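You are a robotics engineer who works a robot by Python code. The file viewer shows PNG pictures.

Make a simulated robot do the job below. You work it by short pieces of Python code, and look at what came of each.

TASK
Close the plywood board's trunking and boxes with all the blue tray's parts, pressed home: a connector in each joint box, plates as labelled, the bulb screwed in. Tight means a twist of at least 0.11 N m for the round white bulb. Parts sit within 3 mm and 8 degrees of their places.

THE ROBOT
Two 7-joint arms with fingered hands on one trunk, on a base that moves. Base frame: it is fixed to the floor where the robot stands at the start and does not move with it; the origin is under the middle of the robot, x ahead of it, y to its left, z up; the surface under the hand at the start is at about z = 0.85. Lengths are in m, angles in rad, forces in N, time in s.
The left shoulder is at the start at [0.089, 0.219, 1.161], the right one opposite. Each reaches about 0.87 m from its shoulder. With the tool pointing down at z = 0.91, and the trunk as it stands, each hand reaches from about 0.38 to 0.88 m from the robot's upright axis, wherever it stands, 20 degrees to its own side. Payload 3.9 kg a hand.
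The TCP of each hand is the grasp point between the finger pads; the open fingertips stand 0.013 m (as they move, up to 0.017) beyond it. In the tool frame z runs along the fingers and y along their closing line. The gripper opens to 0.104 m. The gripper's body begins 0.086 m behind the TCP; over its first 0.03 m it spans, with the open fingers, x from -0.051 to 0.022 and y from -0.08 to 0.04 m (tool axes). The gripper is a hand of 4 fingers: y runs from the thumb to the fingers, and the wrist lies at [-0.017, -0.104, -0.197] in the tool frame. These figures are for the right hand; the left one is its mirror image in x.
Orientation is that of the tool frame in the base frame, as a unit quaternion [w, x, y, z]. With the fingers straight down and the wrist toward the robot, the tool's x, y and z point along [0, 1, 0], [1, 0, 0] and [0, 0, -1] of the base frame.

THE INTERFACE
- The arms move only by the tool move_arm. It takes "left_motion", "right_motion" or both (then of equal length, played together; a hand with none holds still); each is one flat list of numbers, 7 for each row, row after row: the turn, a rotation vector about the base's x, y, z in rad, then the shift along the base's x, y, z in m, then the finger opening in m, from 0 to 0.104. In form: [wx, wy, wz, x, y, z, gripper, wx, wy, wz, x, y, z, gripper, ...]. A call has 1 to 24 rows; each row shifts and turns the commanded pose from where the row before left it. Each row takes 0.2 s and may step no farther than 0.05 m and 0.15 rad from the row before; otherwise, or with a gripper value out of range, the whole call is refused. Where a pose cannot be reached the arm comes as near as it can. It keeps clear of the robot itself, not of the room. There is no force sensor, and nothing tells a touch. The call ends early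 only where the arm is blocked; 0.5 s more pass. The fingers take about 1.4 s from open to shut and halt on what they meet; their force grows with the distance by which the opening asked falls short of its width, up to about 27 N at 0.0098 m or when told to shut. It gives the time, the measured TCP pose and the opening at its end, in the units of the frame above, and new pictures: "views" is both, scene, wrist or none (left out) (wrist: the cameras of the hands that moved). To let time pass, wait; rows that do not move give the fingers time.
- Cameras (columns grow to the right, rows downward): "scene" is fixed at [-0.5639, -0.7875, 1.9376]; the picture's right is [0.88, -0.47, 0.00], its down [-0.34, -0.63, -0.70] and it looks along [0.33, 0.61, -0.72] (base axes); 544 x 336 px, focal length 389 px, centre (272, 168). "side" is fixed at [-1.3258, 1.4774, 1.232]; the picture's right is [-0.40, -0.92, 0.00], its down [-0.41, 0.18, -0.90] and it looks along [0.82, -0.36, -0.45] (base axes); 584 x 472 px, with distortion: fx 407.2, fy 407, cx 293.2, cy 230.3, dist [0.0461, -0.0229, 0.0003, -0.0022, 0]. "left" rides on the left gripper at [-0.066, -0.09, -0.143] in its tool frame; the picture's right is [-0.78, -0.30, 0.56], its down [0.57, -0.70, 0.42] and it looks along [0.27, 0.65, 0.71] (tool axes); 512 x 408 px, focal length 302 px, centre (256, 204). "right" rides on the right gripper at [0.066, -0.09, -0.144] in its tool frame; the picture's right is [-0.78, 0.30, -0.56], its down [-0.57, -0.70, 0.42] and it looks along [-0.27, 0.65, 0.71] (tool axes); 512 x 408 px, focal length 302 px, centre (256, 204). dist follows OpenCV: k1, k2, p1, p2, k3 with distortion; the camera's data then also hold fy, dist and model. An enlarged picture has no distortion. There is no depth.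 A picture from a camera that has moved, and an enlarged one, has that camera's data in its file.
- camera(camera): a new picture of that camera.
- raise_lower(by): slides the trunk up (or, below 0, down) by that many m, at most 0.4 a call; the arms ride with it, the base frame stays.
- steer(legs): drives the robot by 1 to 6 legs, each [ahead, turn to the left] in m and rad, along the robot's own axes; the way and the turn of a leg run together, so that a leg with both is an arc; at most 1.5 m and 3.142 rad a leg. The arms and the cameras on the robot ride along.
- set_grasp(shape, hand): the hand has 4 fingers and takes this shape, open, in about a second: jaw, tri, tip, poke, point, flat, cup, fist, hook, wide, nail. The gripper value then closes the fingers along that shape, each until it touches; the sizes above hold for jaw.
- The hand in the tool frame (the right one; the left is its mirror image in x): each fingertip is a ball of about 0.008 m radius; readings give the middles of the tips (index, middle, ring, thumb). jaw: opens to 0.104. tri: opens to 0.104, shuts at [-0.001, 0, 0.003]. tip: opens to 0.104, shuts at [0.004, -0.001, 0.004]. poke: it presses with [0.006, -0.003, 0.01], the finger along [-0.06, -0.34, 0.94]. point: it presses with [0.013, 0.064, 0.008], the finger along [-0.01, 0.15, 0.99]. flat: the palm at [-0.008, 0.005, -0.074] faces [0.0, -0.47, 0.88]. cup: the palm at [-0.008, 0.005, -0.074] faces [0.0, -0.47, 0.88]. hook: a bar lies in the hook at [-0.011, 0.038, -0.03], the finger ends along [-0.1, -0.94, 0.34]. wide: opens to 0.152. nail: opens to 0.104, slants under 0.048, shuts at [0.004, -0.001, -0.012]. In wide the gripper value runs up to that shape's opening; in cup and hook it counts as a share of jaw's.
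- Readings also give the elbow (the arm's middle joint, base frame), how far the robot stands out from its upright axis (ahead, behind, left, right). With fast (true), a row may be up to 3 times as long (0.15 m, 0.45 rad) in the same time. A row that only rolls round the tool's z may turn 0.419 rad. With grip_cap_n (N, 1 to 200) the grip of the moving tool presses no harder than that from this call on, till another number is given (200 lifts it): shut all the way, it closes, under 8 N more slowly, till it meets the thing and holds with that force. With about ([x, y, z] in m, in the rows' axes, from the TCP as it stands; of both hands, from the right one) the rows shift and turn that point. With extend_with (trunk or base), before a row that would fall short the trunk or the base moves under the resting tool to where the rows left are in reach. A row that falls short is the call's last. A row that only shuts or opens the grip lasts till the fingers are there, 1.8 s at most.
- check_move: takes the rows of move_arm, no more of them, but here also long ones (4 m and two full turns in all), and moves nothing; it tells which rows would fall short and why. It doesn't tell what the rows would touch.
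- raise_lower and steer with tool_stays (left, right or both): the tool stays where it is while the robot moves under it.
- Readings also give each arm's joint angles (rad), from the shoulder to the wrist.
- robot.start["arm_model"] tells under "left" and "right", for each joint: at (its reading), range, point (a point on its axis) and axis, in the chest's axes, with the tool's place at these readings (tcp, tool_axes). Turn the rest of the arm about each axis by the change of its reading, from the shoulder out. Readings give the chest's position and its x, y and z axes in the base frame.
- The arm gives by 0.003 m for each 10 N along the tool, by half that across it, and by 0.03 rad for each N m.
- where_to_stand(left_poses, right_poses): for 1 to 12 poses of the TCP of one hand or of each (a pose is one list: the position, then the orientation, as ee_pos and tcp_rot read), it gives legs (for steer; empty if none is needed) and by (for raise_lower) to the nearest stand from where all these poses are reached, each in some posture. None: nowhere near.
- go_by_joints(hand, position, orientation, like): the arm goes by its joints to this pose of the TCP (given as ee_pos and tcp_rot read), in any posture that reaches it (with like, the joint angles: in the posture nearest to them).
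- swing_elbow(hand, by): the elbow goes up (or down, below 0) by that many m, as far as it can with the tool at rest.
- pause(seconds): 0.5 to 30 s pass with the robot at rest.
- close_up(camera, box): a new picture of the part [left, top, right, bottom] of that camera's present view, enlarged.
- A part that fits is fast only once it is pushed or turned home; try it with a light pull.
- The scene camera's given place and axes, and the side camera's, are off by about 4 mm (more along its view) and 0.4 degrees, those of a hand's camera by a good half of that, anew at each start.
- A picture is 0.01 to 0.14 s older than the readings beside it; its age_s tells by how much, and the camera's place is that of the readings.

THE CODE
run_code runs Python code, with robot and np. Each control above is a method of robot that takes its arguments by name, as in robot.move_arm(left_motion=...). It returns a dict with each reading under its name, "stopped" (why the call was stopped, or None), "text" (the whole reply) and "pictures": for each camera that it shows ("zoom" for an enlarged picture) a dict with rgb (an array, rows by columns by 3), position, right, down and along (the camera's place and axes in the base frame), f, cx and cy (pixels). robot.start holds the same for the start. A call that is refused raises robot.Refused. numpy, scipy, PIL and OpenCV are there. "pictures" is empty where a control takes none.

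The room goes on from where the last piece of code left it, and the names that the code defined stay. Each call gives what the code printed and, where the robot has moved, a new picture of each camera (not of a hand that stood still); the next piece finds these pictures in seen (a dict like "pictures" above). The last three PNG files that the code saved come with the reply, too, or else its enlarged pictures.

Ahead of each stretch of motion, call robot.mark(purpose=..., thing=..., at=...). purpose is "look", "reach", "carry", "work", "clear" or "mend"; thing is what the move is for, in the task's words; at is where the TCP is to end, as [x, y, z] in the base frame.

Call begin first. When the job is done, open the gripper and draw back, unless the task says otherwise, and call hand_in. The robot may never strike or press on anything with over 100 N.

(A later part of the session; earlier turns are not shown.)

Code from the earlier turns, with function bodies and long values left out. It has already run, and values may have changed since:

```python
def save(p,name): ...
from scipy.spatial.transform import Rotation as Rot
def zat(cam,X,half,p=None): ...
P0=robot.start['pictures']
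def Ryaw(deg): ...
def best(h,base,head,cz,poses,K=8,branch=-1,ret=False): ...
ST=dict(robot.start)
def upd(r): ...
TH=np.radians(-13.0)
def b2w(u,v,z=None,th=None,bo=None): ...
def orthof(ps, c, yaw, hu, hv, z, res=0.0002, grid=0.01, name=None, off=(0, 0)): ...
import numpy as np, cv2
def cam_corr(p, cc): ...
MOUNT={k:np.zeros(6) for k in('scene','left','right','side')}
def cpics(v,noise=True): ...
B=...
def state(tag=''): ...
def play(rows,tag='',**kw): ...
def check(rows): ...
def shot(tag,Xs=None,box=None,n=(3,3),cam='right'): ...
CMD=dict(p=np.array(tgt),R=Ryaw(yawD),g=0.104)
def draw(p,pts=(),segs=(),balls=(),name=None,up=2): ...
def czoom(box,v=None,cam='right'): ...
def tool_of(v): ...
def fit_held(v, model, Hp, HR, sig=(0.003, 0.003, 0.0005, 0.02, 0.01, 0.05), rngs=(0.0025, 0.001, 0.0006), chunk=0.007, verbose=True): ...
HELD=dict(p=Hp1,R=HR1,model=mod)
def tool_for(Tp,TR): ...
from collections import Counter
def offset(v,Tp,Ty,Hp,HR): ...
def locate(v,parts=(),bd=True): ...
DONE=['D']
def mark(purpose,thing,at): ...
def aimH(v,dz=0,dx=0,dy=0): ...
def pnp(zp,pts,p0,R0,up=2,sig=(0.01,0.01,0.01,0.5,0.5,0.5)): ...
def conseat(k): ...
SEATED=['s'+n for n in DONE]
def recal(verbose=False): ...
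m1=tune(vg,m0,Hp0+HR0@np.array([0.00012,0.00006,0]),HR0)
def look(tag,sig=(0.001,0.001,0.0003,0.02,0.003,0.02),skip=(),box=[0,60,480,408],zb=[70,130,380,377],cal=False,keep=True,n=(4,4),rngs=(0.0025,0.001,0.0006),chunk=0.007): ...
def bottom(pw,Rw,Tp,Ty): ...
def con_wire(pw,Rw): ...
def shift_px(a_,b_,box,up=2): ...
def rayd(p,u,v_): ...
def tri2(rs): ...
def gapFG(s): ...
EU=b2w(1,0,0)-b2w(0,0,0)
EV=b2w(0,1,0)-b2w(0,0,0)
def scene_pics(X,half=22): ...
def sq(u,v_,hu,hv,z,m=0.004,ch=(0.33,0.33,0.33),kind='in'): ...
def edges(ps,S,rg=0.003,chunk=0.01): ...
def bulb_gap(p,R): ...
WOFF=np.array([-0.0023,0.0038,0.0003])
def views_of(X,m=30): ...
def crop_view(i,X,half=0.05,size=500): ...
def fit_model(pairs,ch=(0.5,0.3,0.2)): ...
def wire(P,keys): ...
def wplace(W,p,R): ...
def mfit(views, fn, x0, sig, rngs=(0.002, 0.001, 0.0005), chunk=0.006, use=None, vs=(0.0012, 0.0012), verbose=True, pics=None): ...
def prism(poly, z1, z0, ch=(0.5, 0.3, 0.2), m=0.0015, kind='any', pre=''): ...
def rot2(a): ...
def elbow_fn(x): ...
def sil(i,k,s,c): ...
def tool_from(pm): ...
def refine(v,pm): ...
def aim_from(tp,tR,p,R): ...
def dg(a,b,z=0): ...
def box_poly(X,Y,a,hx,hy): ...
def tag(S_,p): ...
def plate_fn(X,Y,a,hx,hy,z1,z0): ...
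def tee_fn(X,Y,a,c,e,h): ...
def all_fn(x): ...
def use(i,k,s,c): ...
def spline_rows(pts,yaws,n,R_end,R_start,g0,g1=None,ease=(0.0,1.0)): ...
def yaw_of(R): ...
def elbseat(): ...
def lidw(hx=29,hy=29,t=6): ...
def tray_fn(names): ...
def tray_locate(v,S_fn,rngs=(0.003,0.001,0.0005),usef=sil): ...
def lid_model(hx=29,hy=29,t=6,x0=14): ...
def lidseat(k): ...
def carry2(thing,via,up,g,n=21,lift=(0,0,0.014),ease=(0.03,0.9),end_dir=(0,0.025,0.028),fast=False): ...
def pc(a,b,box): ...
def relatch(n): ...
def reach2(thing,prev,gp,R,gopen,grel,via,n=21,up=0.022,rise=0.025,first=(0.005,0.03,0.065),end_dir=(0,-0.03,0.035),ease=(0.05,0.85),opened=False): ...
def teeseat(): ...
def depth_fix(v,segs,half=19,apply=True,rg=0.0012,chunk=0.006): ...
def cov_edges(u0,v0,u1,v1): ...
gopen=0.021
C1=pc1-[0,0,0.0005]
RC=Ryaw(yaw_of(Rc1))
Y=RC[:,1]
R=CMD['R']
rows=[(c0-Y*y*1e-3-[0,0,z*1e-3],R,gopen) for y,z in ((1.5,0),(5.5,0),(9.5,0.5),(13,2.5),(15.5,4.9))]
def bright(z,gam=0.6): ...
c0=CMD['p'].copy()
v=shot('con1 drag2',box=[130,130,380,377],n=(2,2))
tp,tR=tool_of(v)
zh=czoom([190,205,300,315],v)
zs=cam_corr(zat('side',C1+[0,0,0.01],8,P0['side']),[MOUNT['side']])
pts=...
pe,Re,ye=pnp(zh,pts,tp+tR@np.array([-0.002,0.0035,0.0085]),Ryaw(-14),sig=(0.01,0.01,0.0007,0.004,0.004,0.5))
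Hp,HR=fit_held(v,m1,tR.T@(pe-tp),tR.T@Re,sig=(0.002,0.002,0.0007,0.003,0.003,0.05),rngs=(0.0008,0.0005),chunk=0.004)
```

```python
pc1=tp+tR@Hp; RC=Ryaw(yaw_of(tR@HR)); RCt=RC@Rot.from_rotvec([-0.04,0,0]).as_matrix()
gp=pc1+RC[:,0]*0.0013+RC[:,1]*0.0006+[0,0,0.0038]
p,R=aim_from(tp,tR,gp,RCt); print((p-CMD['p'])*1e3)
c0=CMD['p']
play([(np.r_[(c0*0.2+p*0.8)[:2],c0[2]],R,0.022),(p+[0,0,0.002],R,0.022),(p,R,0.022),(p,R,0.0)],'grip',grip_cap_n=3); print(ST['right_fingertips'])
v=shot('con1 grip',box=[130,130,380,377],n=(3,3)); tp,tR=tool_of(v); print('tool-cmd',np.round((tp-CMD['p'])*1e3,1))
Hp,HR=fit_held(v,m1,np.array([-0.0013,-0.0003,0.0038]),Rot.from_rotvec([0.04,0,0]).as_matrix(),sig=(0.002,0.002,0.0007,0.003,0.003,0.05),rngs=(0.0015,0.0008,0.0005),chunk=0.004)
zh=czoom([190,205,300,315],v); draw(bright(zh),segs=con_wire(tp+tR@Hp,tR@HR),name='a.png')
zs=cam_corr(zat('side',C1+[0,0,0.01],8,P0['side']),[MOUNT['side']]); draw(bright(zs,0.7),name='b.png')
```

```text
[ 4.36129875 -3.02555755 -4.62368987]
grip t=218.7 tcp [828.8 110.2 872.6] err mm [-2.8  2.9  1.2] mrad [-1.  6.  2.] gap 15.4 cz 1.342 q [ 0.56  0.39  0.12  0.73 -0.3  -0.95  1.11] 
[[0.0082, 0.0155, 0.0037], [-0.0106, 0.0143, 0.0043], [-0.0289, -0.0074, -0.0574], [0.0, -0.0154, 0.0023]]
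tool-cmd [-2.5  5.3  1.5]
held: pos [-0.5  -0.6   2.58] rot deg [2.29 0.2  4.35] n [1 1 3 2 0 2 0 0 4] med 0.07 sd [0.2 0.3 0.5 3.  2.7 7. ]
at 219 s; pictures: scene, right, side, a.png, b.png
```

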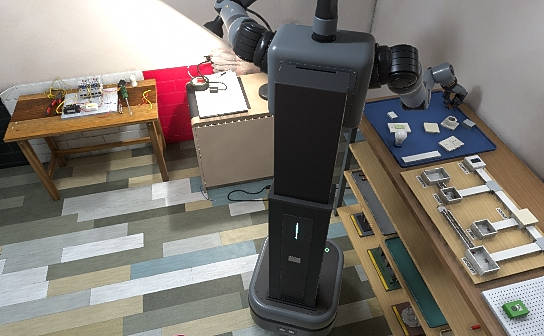

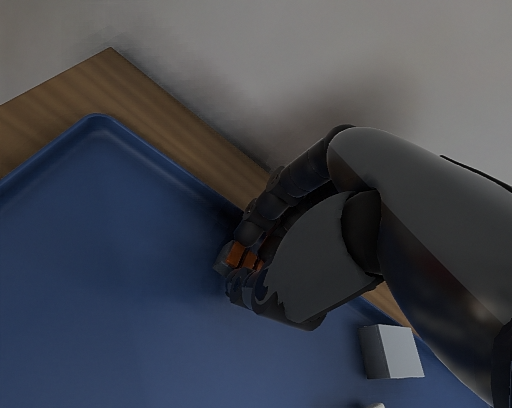

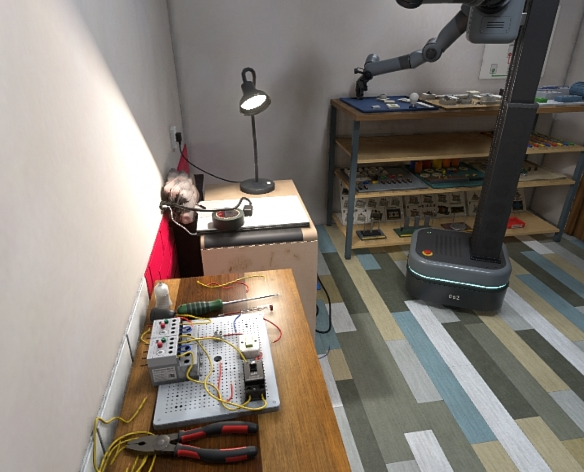

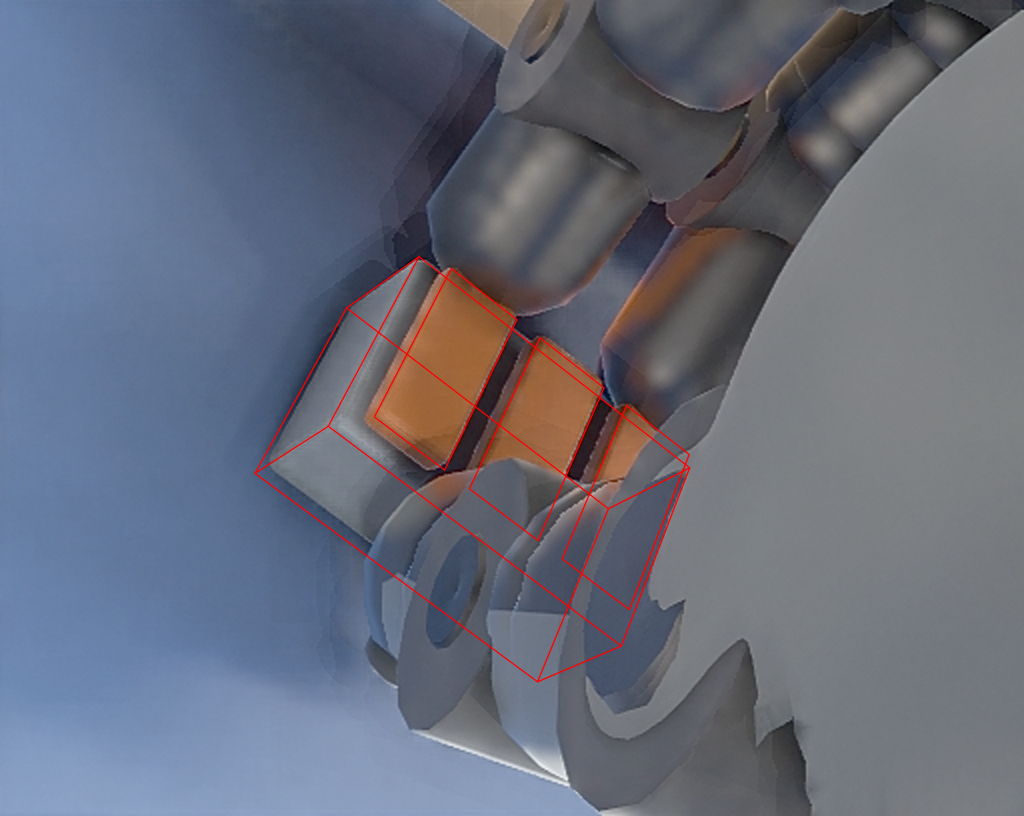

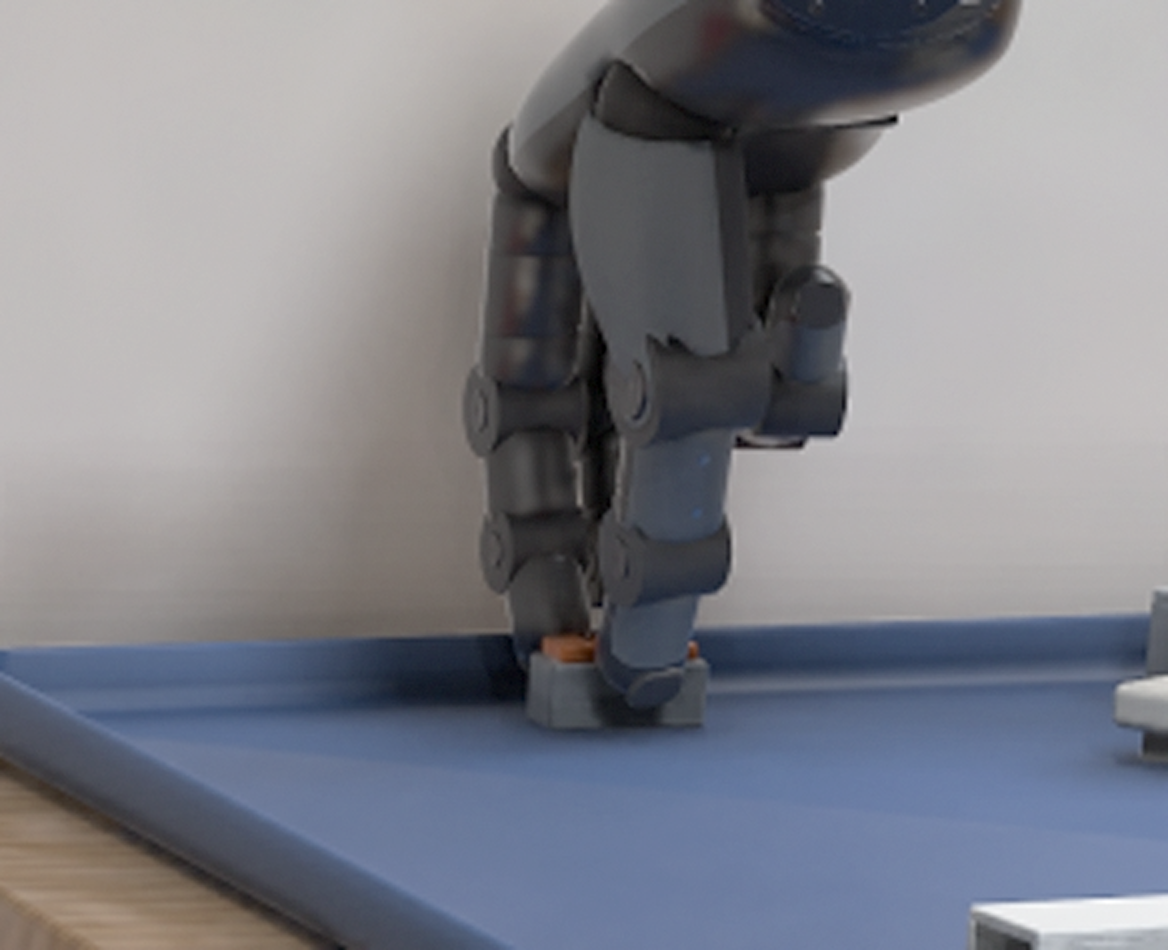

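```python
HELD.update(p=Hp,R=HR,model=m1); CONZ=Hp[2]
zt_=0.88
jobs={'conJ1':(b2w(0,0,0.892),-9),'Epick':([0.557,0.182,0.866],-9),'Eput':(b2w(0,0.0485,0.865),-13),'Hpick':([0.482,-0.08,0.866],77),'Hput':(b2w(B['uS'],-0.135,0.865),-13),
'capPick':([0.805,-0.025,0.872],8),'capPut':(b2w(B['uS'],-0.036,0.865),-13),'lid2':([0.645,0.035,0.867],-35),'lid2put':(b2w(0,0,0.88),-13),'sw':([0.523,0.098,0.867],64),'swput':(b2w(0,B['vSw'],0.88),77),
'so':([0.645,-0.078,0.867],90),'so2':([0.645,-0.078,0.867],-90),'soput':(b2w(B['uS'],B['vC'],0.88),-13),'lp':([0.735,0.015,0.867],18),'lpput':(b2w(B['uL'],B['vJ2'],0.88),-13),'lpput2':(b2w(B['uL'],B['vJ2'],0.88),77),'bulb':([0.453,0.023,0.91],30),
'b+90':(b2w(B['uL'],B['vJ2'],0.95),90),'b0':(b2w(B['uL'],B['vJ2'],0.95),0),'b-90':(b2w(B['uL'],B['vJ2'],0.95),-90),'b-150':(b2w(B['uL'],B['vJ2'],0.95),-150)}
import time; t0=time.time()
for hd,cz in ((5,1.343),(12,1.343),(18,1.343),(12,1.31)):
    m=best('right',(0,0),hd,cz,[(np.array(p_),Ryaw(y_)) for p_,y_ in jobs.values()])[0]
    print(hd,cz,{k:round(float(x_),2) for k,x_ in zip(jobs,m)})
print(time.time()-t0, {k:ST[k] for k in ST if 'left' in k and ('pos' in k or 'elbow' in k)}, [k for k in ST])
```

```text
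5 1.343 {'conJ1': 0.35, 'Epick': 0.0, 'Eput': 0.46, 'Hpick': 0.7, 'Hput': 0.53, 'capPick': 0.0, 'capPut': 0.36, 'lid2': 0.59, 'lid2put': 0.39, 'sw': 0.92, 'swput': 0.54, 'so': 0.78, 'so2': 0.0, 'soput': 0.51, 'lp': 0.61, 'lpput': 0.58, 'lpput2': 0.89, 'bulb': 0.55, 'b+90': 0.73, 'b0': 0.36, 'b-90': 0.35, 'b-150': 0.0}
12 1.343 {'conJ1': 0.33, 'Epick': 0.57, 'Eput': 0.41, 'Hpick': 0.62, 'Hput': 0.32, 'capPick': 0.0, 'capPut': 0.36, 'lid2': 0.63, 'lid2put': 0.36, 'sw': 0.89, 'swput': 0.48, 'so': 0.92, 'so2': 0.36, 'soput': 0.5, 'lp': 0.9, 'lpput': 0.49, 'lpput2': 0.69, 'bulb': 0.47, 'b+90': 0.61, 'b0': 0.33, 'b-90': 0.34, 'b-150': 0.0}
18 1.343 {'conJ1': 0.33, 'Epick': 0.65, 'Eput': 0.38, 'Hpick': 0.55, 'Hput': 0.26, 'capPick': 0.58, 'capPut': 0.19, 'lid2': 0.58, 'lid2put': 0.33, 'sw': 0.8, 'swput': 0.44, 'so': 0.99, 'so2': 0.25, 'soput': 0.42, 'lp': 1.02, 'lpput': 0.47, 'lpput2': 0.56, 'bulb': 0.41, 'b+90': 0.47, 'b0': 0.32, 'b-90': 0.34, 'b-150': 0.0}
12 1.31 {'conJ1': 0.23, 'Epick': 0.64, 'Eput': 0.31, 'Hpick': 0.52, 'Hput': 0.25, 'capPick': 0.47, 'capPut': 0.26, 'lid2': 0.56, 'lid2put': 0.25, 'sw': 0.81, 'swput': 0.4, 'so': 0.91, 'so2': 0.3, 'soput': 0.42, 'lp': 0.85, 'lpput': 0.4, 'lpput2': 0.63, 'bulb': 0.39, 'b+90': 0.55, 'b0': 0.27, 'b-90': 0.28, 'b-150': 0.0}
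1.5052826404571533 {'left_ee_pos': [0.2988, 0.5002, 1.3693], 'left_elbow': [-0.0506, 0.497, 1.3423]} ['stopped', 'text', 'time', 'left_ee_pos', 'left_tcp_rot', 'left_finger_gap', 'left_shape', 'left_fingertips', 'left_joint angles', 'left_elbow', 'right_ee_pos', 'right_tcp_rot', 'right_finger_gap', 'right_shape', 'right_fingertips', 'right_joint angles', 'right_elbow', 'trunk travel left (down, up)', 'robot x, y, heading', 'stands out', 'chest position', 'chest axes', 'pictures', 'arm_model', "right joints allow a turn about the tool's z of"]
at 219 s; pictures: none, as the robot has not moved
```

```python
print(ST['robot x, y, heading'])
TARGET=lambda: conseat(1)
Tp,Ty=TARGET(); pH,RH=tool_for(Tp+[0,0,0.03],Ryaw(Ty)); pH=pH-WOFF
turn=np.radians(15)-ST['robot x, y, heading'][2]; Rz=Rot.from_rotvec([0,0,-turn]).as_matrix()
pm_=Rz@np.r_[pH[:2],0.972]; Rm_=Rz@RH; print(pm_,yaw_of(Rm_))
a=CMD['p'].copy(); Ra=CMD['R'].copy(); a1=a+[-0.001,0,0.013]
rows=[(a+[0,0,0.004],Ra,0.0),(a1,Ra,0.0)]+spline_rows([a1,a+[-0.025,-0.008,0.055],[0.68,0.05,0.965],pm_],(yaw_of(Ra),yaw_of(Rm_)),11,Rm_,Ra,0.0)
t=check(rows); assert 'short' not in t, t
mark('carry','connector',pH-[0,0,0.02]); play(rows,'carry'); print(ST['right_fingertips'])
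assert ST['right_finger_gap']>0.012
h0=np.array(ST['robot x, y, heading'])
r=robot.steer(legs=[[0,float(turn)]]); print(r['stopped'], r['robot x, y, heading'], r['right_ee_pos']); upd(r)
h1=np.array(ST['robot x, y, heading']); Rz2=Rot.from_rotvec([0,0,h1[2]-h0[2]]).as_matrix()
CMD['p']=Rz2@(pm_-np.r_[h0[:2],0])+np.r_[h1[:2],0]; CMD['R']=Rz2@Rm_; print(state())
v=look('con1 high',sig=(0.001,0.001,0.0003,0.05,0.01,0.03),box=[0,0,512,408],zb=[190,205,300,315],rngs=(0.001,0.0005),chunk=0.004); print(Counter(o[0] for o in v['obs']))
```

```text
[-0.0002, 0.0012, 0.836]
[ 0.51273549 -0.0173187   0.972     ] 23.93119801920431
step 0.0339 turn 0.059
carry t=221.9 tcp [510.9 -13.3 973.9] err mm [-1.8  4.   1.9] mrad [ 3.  3. -6.] gap 13.3 cz 1.342 q [-0.72  0.23  0.07  2.46  0.03 -1.12  0.42] 
[[0.0087, 0.0155, 0.0044], [-0.0111, 0.0141, 0.0028], [-0.0305, -0.0059, -0.0591], [-0.0008, -0.0154, 0.0034]]
None [-0.0014, -0.0036, 0.264] [0.4197, -0.2913, 0.9748]
 t=224.3 tcp [ 419.7 -291.3  974.8] err mm [-0.2  5.5  2.8] mrad [ 3.  2. -8.] gap 13.3 cz 1.342 q [-0.72  0.23  0.07  2.46  0.03 -1.13  0.41] 
None
located with 71 edges, view noise [-0.9 -0.2 -0.  -0.3  1.1 -0.9]
held: pos [-0.5  -0.44  2.57] rot deg [ 3.17 -0.09  3.26] n [0 0 1 2 0 3 0 2 4] med 0.02 sd [ 0.1  0.3  0.3 40.2  5.6 14.2]
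part - seat (x along, y across, up) mm [ 0.21  0.76 90.47] turn deg [ 1.03 -0.21  0.79]  tool-cmd [-0.4  7.6  1.7] [ 2.7  2.2 -7.5]
Counter({'Sw3': 8, 'Sw2': 7, 'J11': 5, 'J12': 5, 'J13': 5, 'sB_2': 5, 'sB_3': 5, 'sA_3': 5, 'Sw1': 4, 'J10': 2, 'La0': 2, 'La2': 2, 'La3': 2, 'Sw0': 2, 'tE0': 2, 'tE1': 2, 'sC_2': 2, 'sF_2': 2, 'La1': 1, 'tH0': 1, 'sA_2': 1, 'sF_3': 1})
at 224 s; pictures: scene, right, left, side, a.png
```

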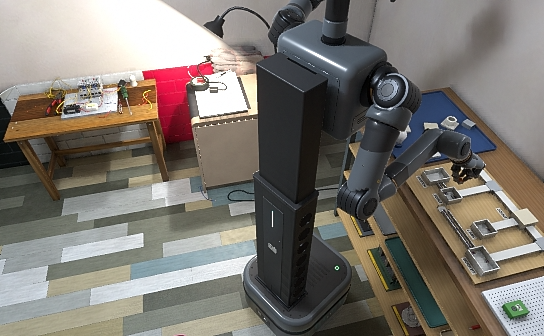

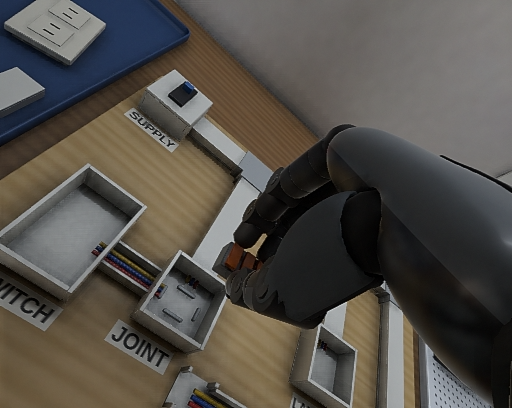

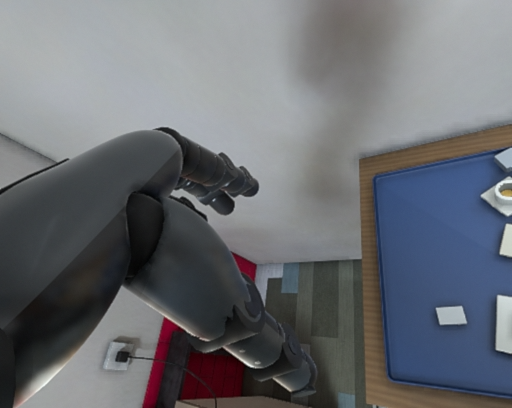

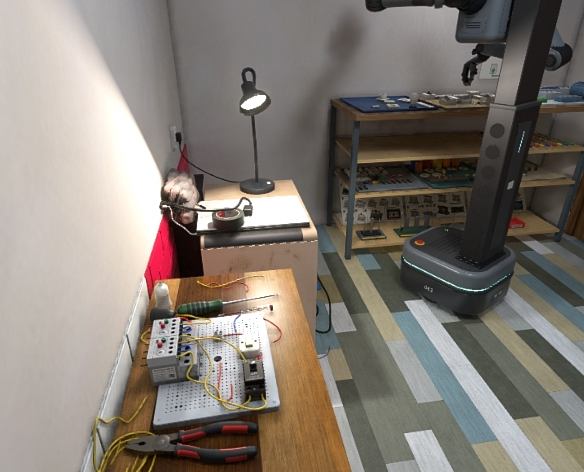

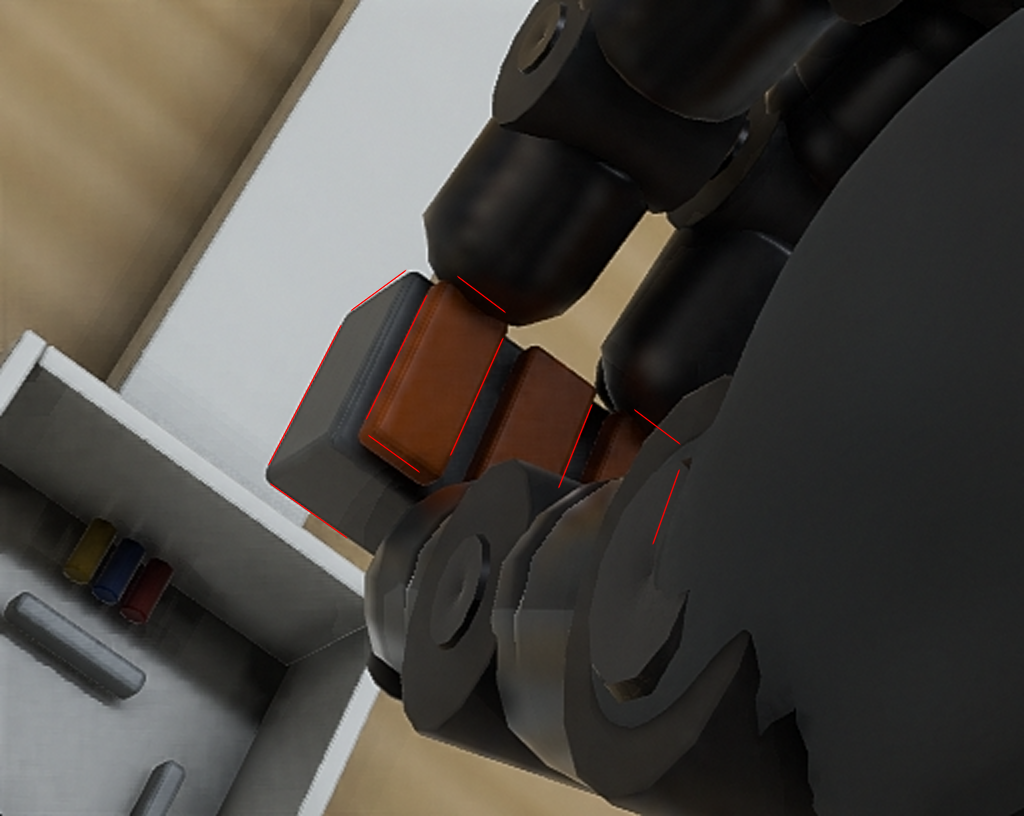

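```python
recal(); print('mount',np.round(MOUNT['right']*1e3,1),'view',np.round(v['d']*1e3,1))
zh=czoom([200,215,285,300],v); tp,tR=tool_of(v)
draw(bright(zh,0.55),name='a.png')
im=orthof(cpics(v),tuple(b2w(0,0,0)[:2]),TH,0.03,0.03,B['zb']-0.024+0.0035,res=0.00007,grid=0.005); save((np.clip((np.array(im)/255.)**0.7,0,1)*255).astype(np.uint8),'b.png')
vHigh=v
```

```text
mount [ 1.2  1.6  0.8 -0.7 -1.   0.7] view [-0.8 -0.3 -0.1 -0.2  0.7 -0.6]
at 224 s; pictures: a.png, b.png
```

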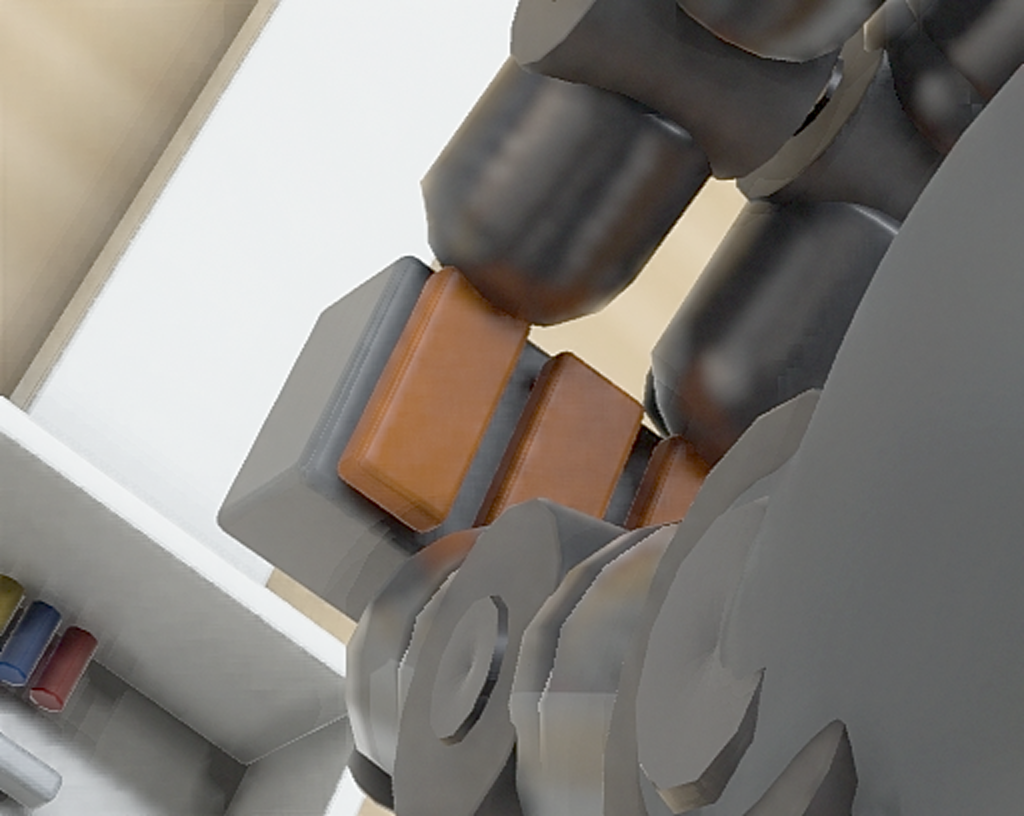

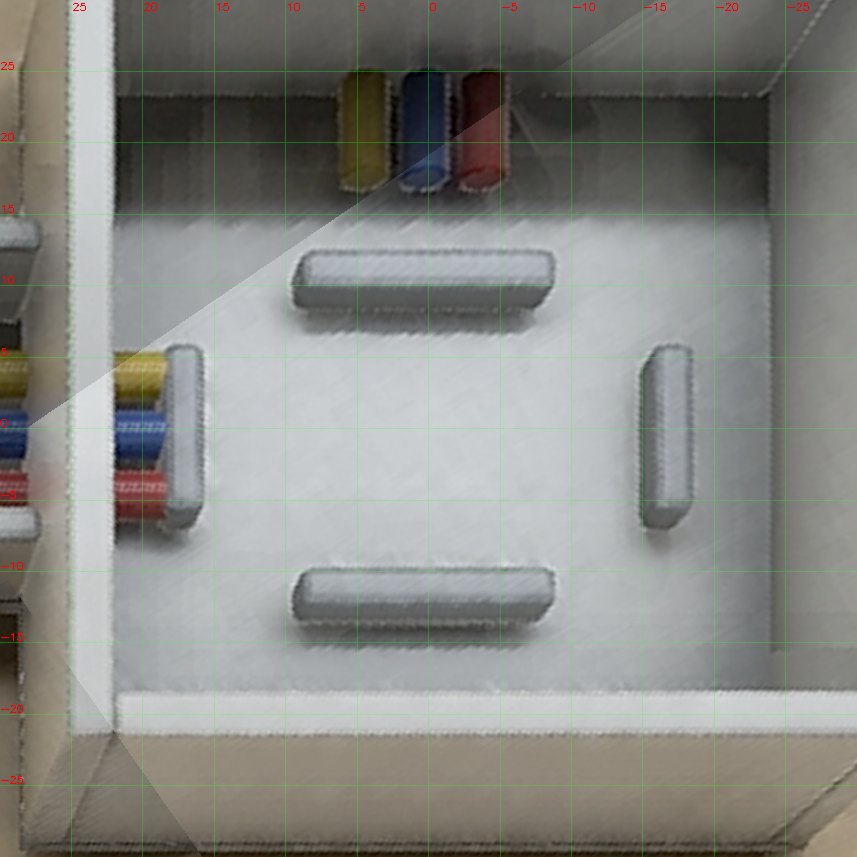

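```python
pts=[((14.8,-8.8,14.8),(218,520)),((14.8,8.8,14.8),(323,308)),((14.8,8.8,3.2),(408,254)),((12.8,7.6,0.7),(447,266)),((6.2,7.6,0.7),(531,326)),((3.3,7.6,0.7),(566,351)),((-3.3,7.6,0.7),(645,408)),((-6.2,7.6,0.7),(676,434)),((12.8,-7.6,3),(337,470)),((6.2,-7.6,3),(425,533))]
for sz in (0.01,0.0004):
    pe,Re,ye=pnp(zh,pts,tp+tR@np.array([-0.0008,-0.0005,0.0033]),tR@HELD['R'],sig=(0.01,0.01,sz,0.3,0.05,0.5))
    print(np.round(tR.T@(pe-tp)*1e3,2),np.round(np.degrees(Rot.from_matrix(tR.T@Re).as_rotvec()),2))
HELD.update(p=tR.T@(pe-tp),R=tR.T@Re)
draw(bright(zh,0.55),segs=con_wire(pe,Re),name='a.png')
ps=scene_pics(pe,14); draw(ps[0],segs=con_wire(pe,Re),name='b.png')
zs=cam_corr(zat('side',pe,8,P0['side']),[MOUNT['side']]); draw(bright(zs,0.7),name='c.png')
```

```text
pnp [ 420.1 -290.9  968.7] yaw -11.5 x axis z -0.003 y axis z 0.026 res px [-2  4  2  1  4 -5  2  2 -2  0 -2  0 -2  0  1 -1  2  1 -1 -2]
[-1.64  0.73  5.09] [ 0.64 -0.13  2.17]
pnp [ 419.3 -290.2  970.2] yaw -11.6 x axis z -0.004 y axis z 0.020 res px [-5  5  0  1  3 -6  2  0 -1 -1 -1  0 -1  0  3 -1  1  1 -1 -2]
[-1.08 -0.14  3.62] [ 1.   -0.18  2.3 ]
at 224 s; pictures: a.png, b.png, c.png
```

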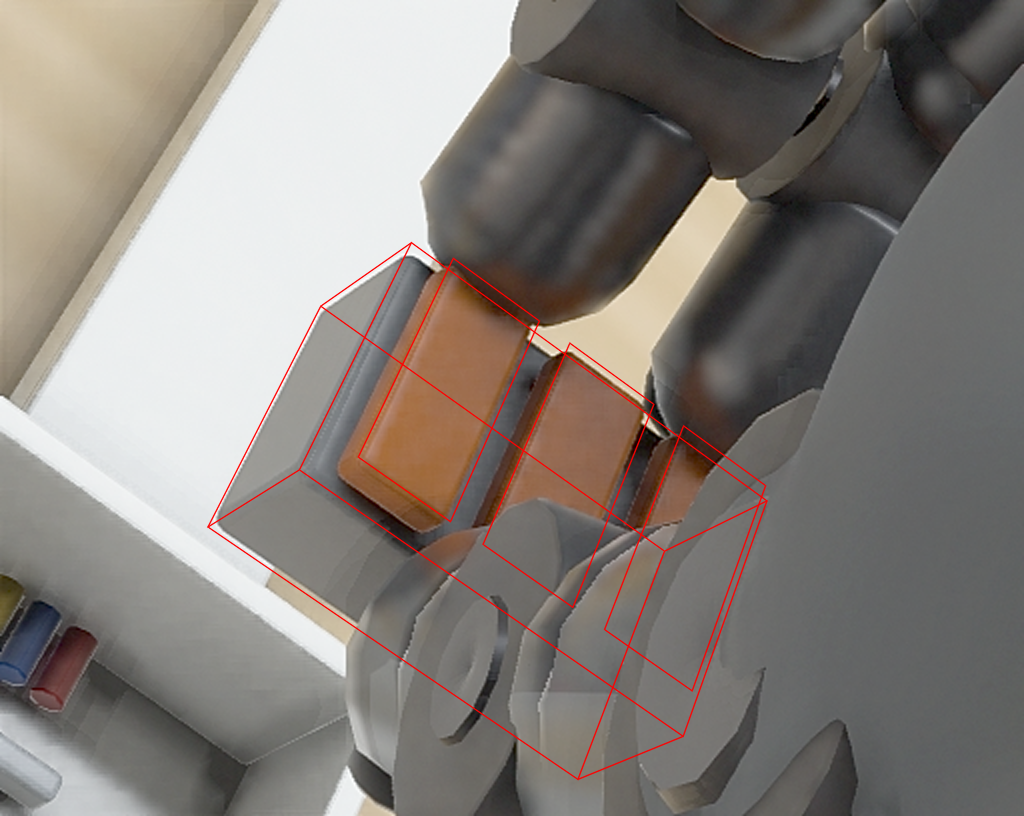

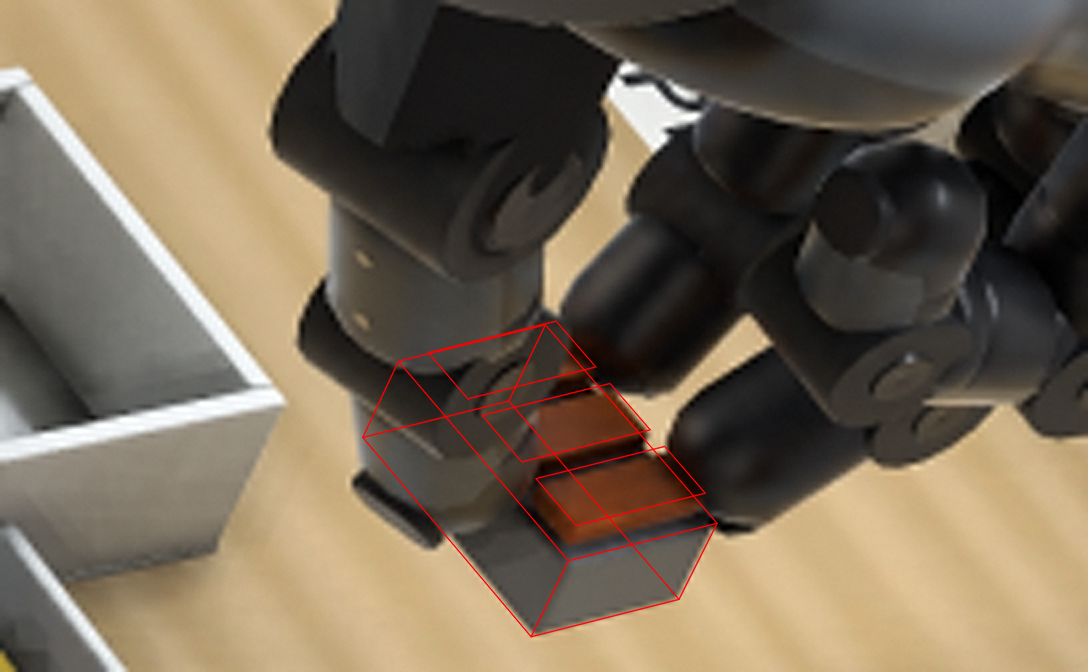

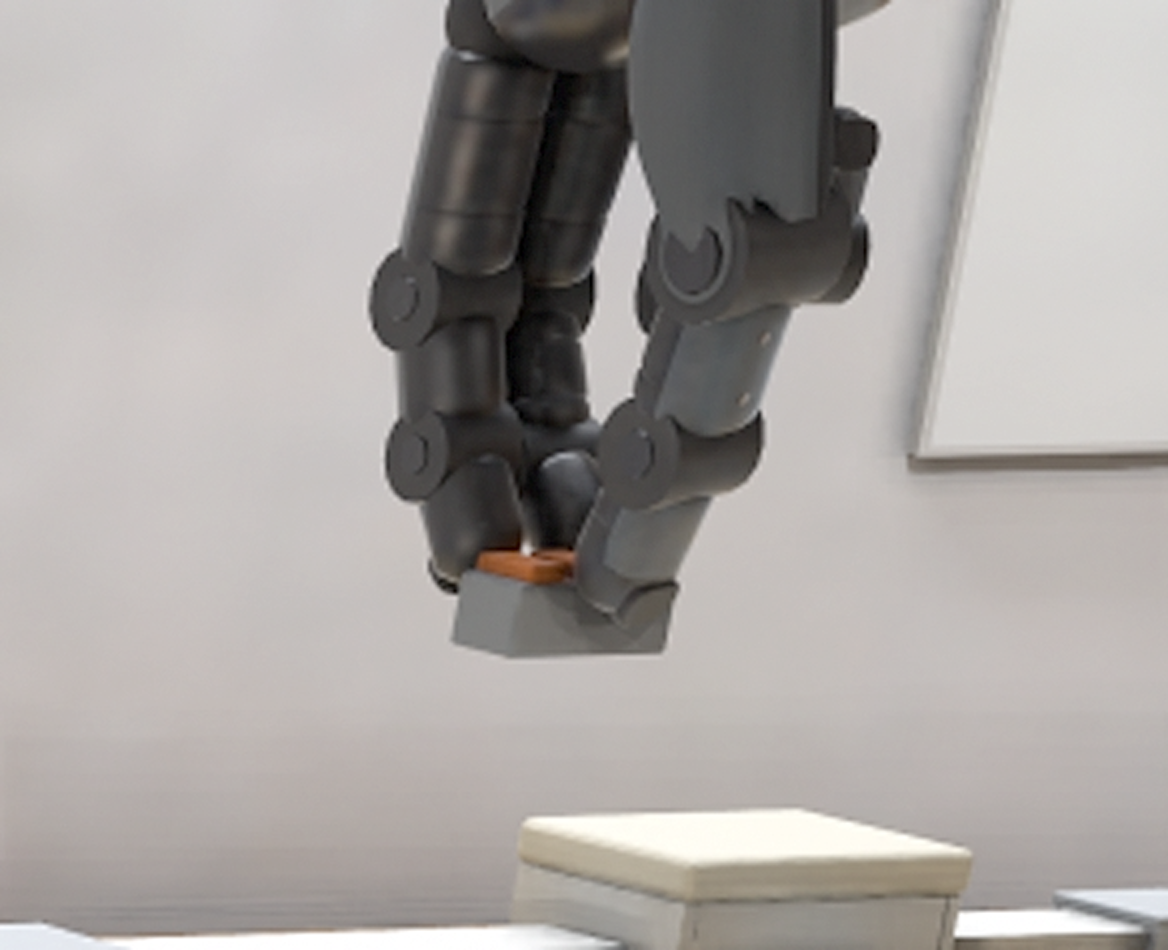

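```python
offset(v,*TARGET(),HELD['p'],HELD['R'])
p,R=aimH(v); c0=CMD['p']
rows=[(p+[0,0,z],R,0.0) for z in (0.065,0.04,0.024,0.016,0.0125)]
mark('carry','connector',p+[0,0,0.009]); play(rows,'low'); print(ST['right_fingertips'])
def look_con(tag):
    v=shot(tag,box=[0,60,480,408],n=(4,4)); v['skip']=['t'+k for k in DONE]+DONE; locate(v,parts=SEATED)
    pw,Rw=offset(v,*TARGET(),HELD['p'],HELD['R']); bottom(pw,Rw,*TARGET())
    draw(bright(czoom([180,200,310,320],v),0.6),segs=con_wire(pw,Rw)+list(sq(0,0,.028,.028,B['zb'],0).values()),name='a.png')
    ps=scene_pics(pw,14); draw(bright(ps[0],0.7),segs=con_wire(pw,Rw)[:12]+list(sq(0,0,.028,.028,B['zb'],0).values()),name='b.png'); return v
v=look_con('con1 low')
```

```text
part - seat (x along, y across, up) mm [-0.3   1.09 89.57] turn deg [-1.13 -0.21  1.74]  tool-cmd [-0.4  7.7  1.8] [ 3.3  2.2 -7.5]
low t=225.7 tcp [ 418.7 -289.   897.5] err mm [-0.3  7.3  2.6] mrad [ 0. -1. -5.] gap 13.3 cz 1.342 q [-0.72  0.22 -0.    2.24 -0.06 -0.93  0.49] 
[[0.0087, 0.0155, 0.0044], [-0.0111, 0.0141, 0.0028], [-0.0305, -0.0059, -0.0591], [-0.0008, -0.0154, 0.0034]]
located with 51 edges, view noise [ 0.2  0.8 -0.3 -0.8 -0.2  0.2]
part - seat (x along, y across, up) mm [ 0.32 -0.32 12.73] turn deg [-0.19 -0.01  0.23]  tool-cmd [-0.7  8.1  2. ] [ 2.2 -1.  -3.6]
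(1, 1) [15.4  8.7 12.8] (1, -1) [15.3 -9.3 12.7] (-1, 1) [-14.6   8.8  12.8] (-1, -1) [-14.7  -9.2  12.7]
at 226 s; pictures: scene, right, side, a.png, b.png
```

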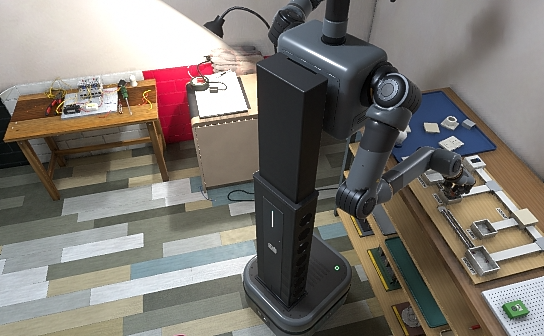

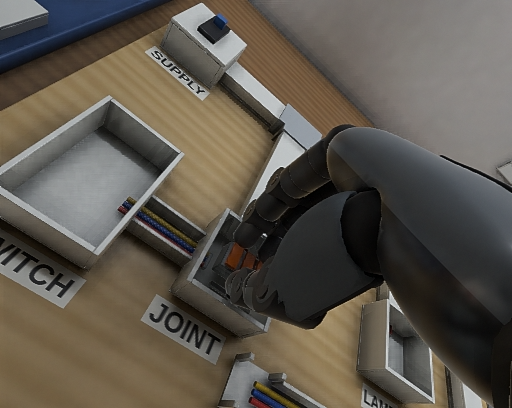

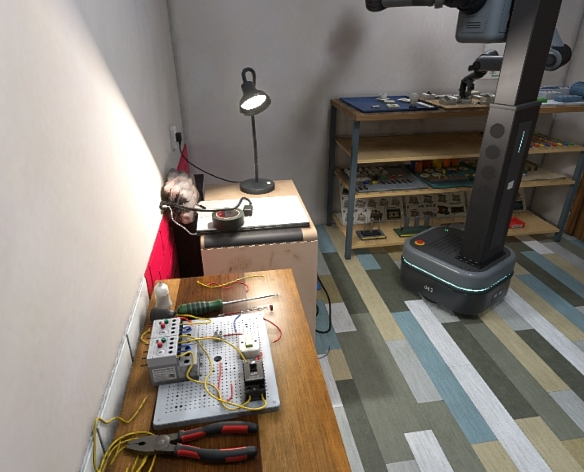

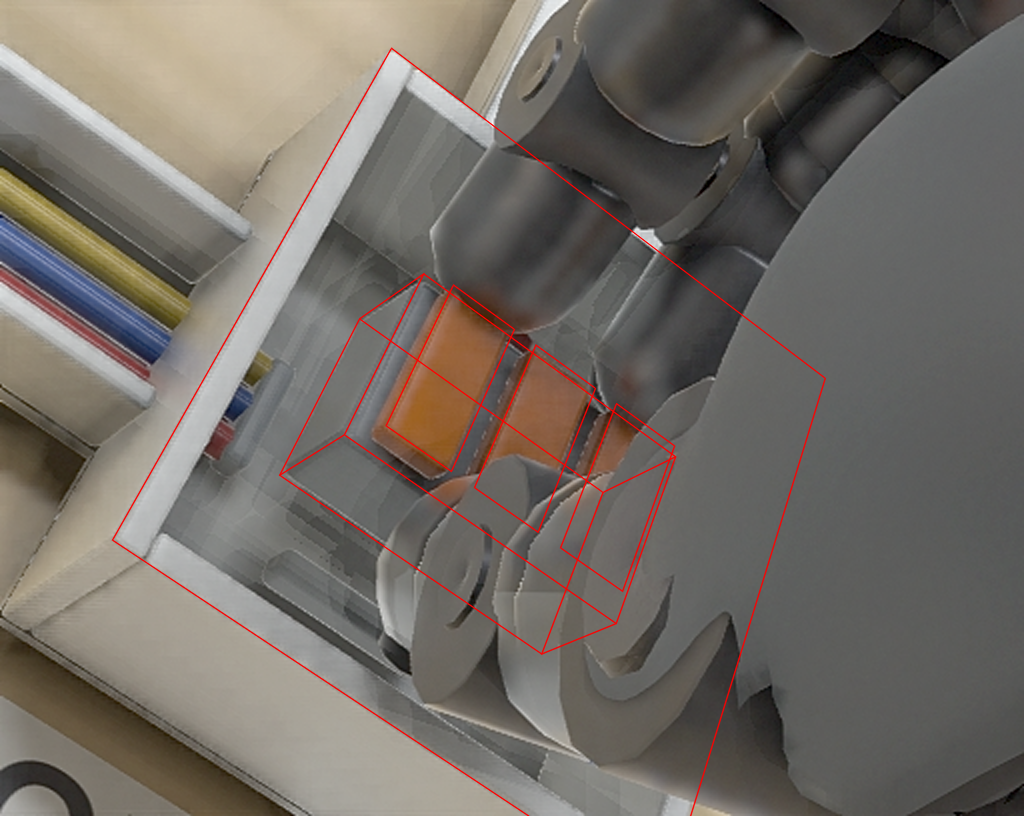

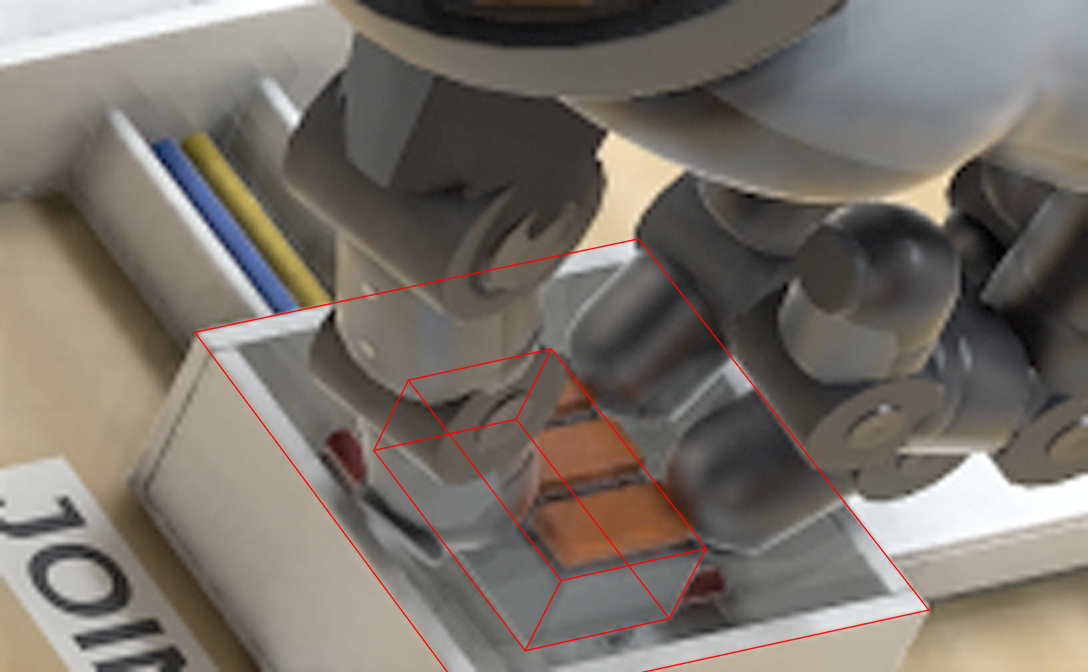

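```python
p,R=aimH(v,dx=-0.00015,dy=0.0)
play([(p+[0,0,0.0108],R,0.0),(p+[0,0,0.0092],R,0.0)],'low')
v=look_con('con1 low2')
```

```text
low t=226.5 tcp [ 419.  -290.9  894.1] err mm [-0.2  6.   2.7] mrad [  5.   5. -11.] gap 13.3 cz 1.342 q [-0.71  0.21  0.    2.23 -0.06 -0.94  0.49] 
located with 51 edges, view noise [-0.5  0.4 -1.1 -0.4  0.6 -0.6]
part - seat (x along, y across, up) mm [ 0.31 -0.54  9.59] turn deg [ 0.22  0.08 -0.3 ]  tool-cmd [-1.1  8.7  2.4] [ 4.4  2.3 -8.9]
(1, 1) [15.3  8.5  9.6] (1, -1) [15.4 -9.5  9.6] (-1, 1) [-14.7   8.3   9.5] (-1, -1) [-14.6  -9.7   9.6]
at 227 s; pictures: scene, right, side, a.png, b.png
```

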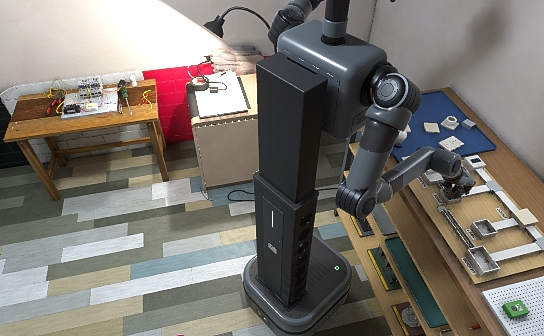

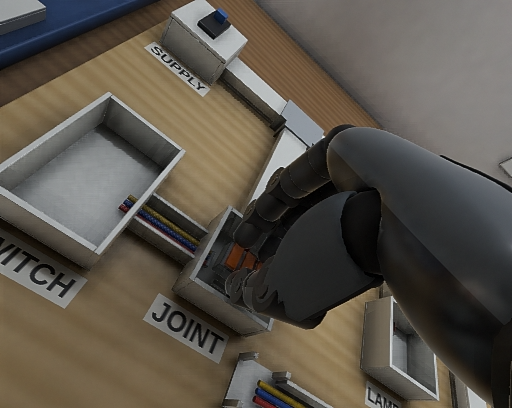

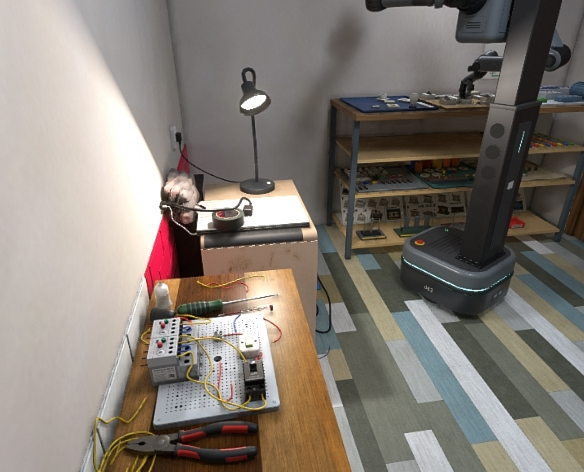

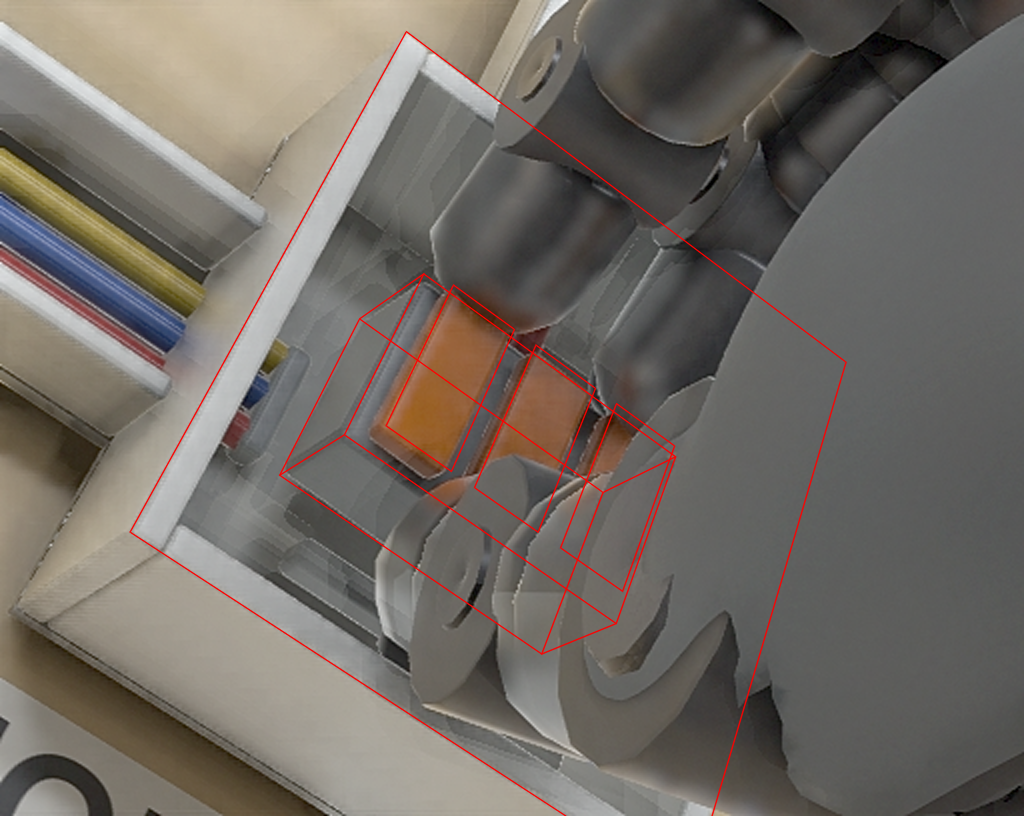

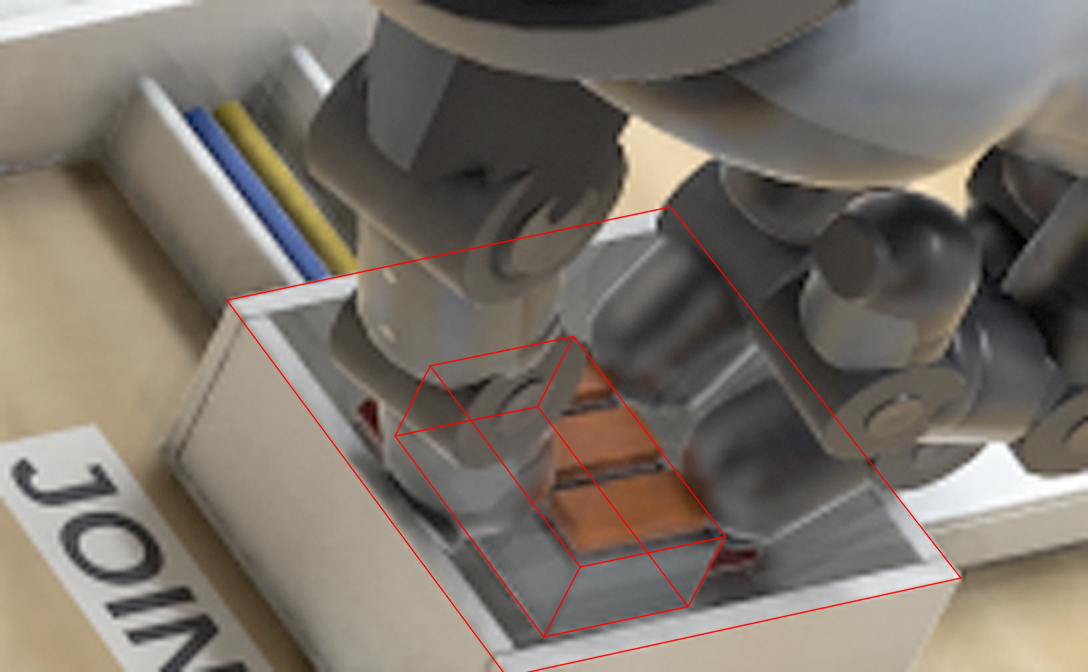

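```python
c0=CMD['p']+EU*0.0006-EV*0.0005
play([(c0,CMD['R'],0.0)],'low')
v=look_con('con1 low3')
```

```text
low t=227.0 tcp [ 417.7 -289.2  894.3] err mm [-2.   8.3  2.9] mrad [ 4.  2. -8.] gap 13.2 cz 1.342 q [-0.71  0.21  0.    2.23 -0.06 -0.94  0.49] 
located with 48 edges, view noise [-0.5  0.4 -1.2 -0.4  0.2 -0.7]
part - seat (x along, y across, up) mm [ 0.31 -0.04  9.46] turn deg [ 0.2   0.07 -0.28]  tool-cmd [-1.1  9.2  2.3] [ 4.2  2.1 -8.5]
(1, 1) [15.3  9.   9.5] (1, -1) [15.4 -9.   9.5] (-1, 1) [-14.7   8.8   9.4] (-1, -1) [-14.6  -9.2   9.5]
at 227 s; pictures: scene, side, a.png, b.png
```

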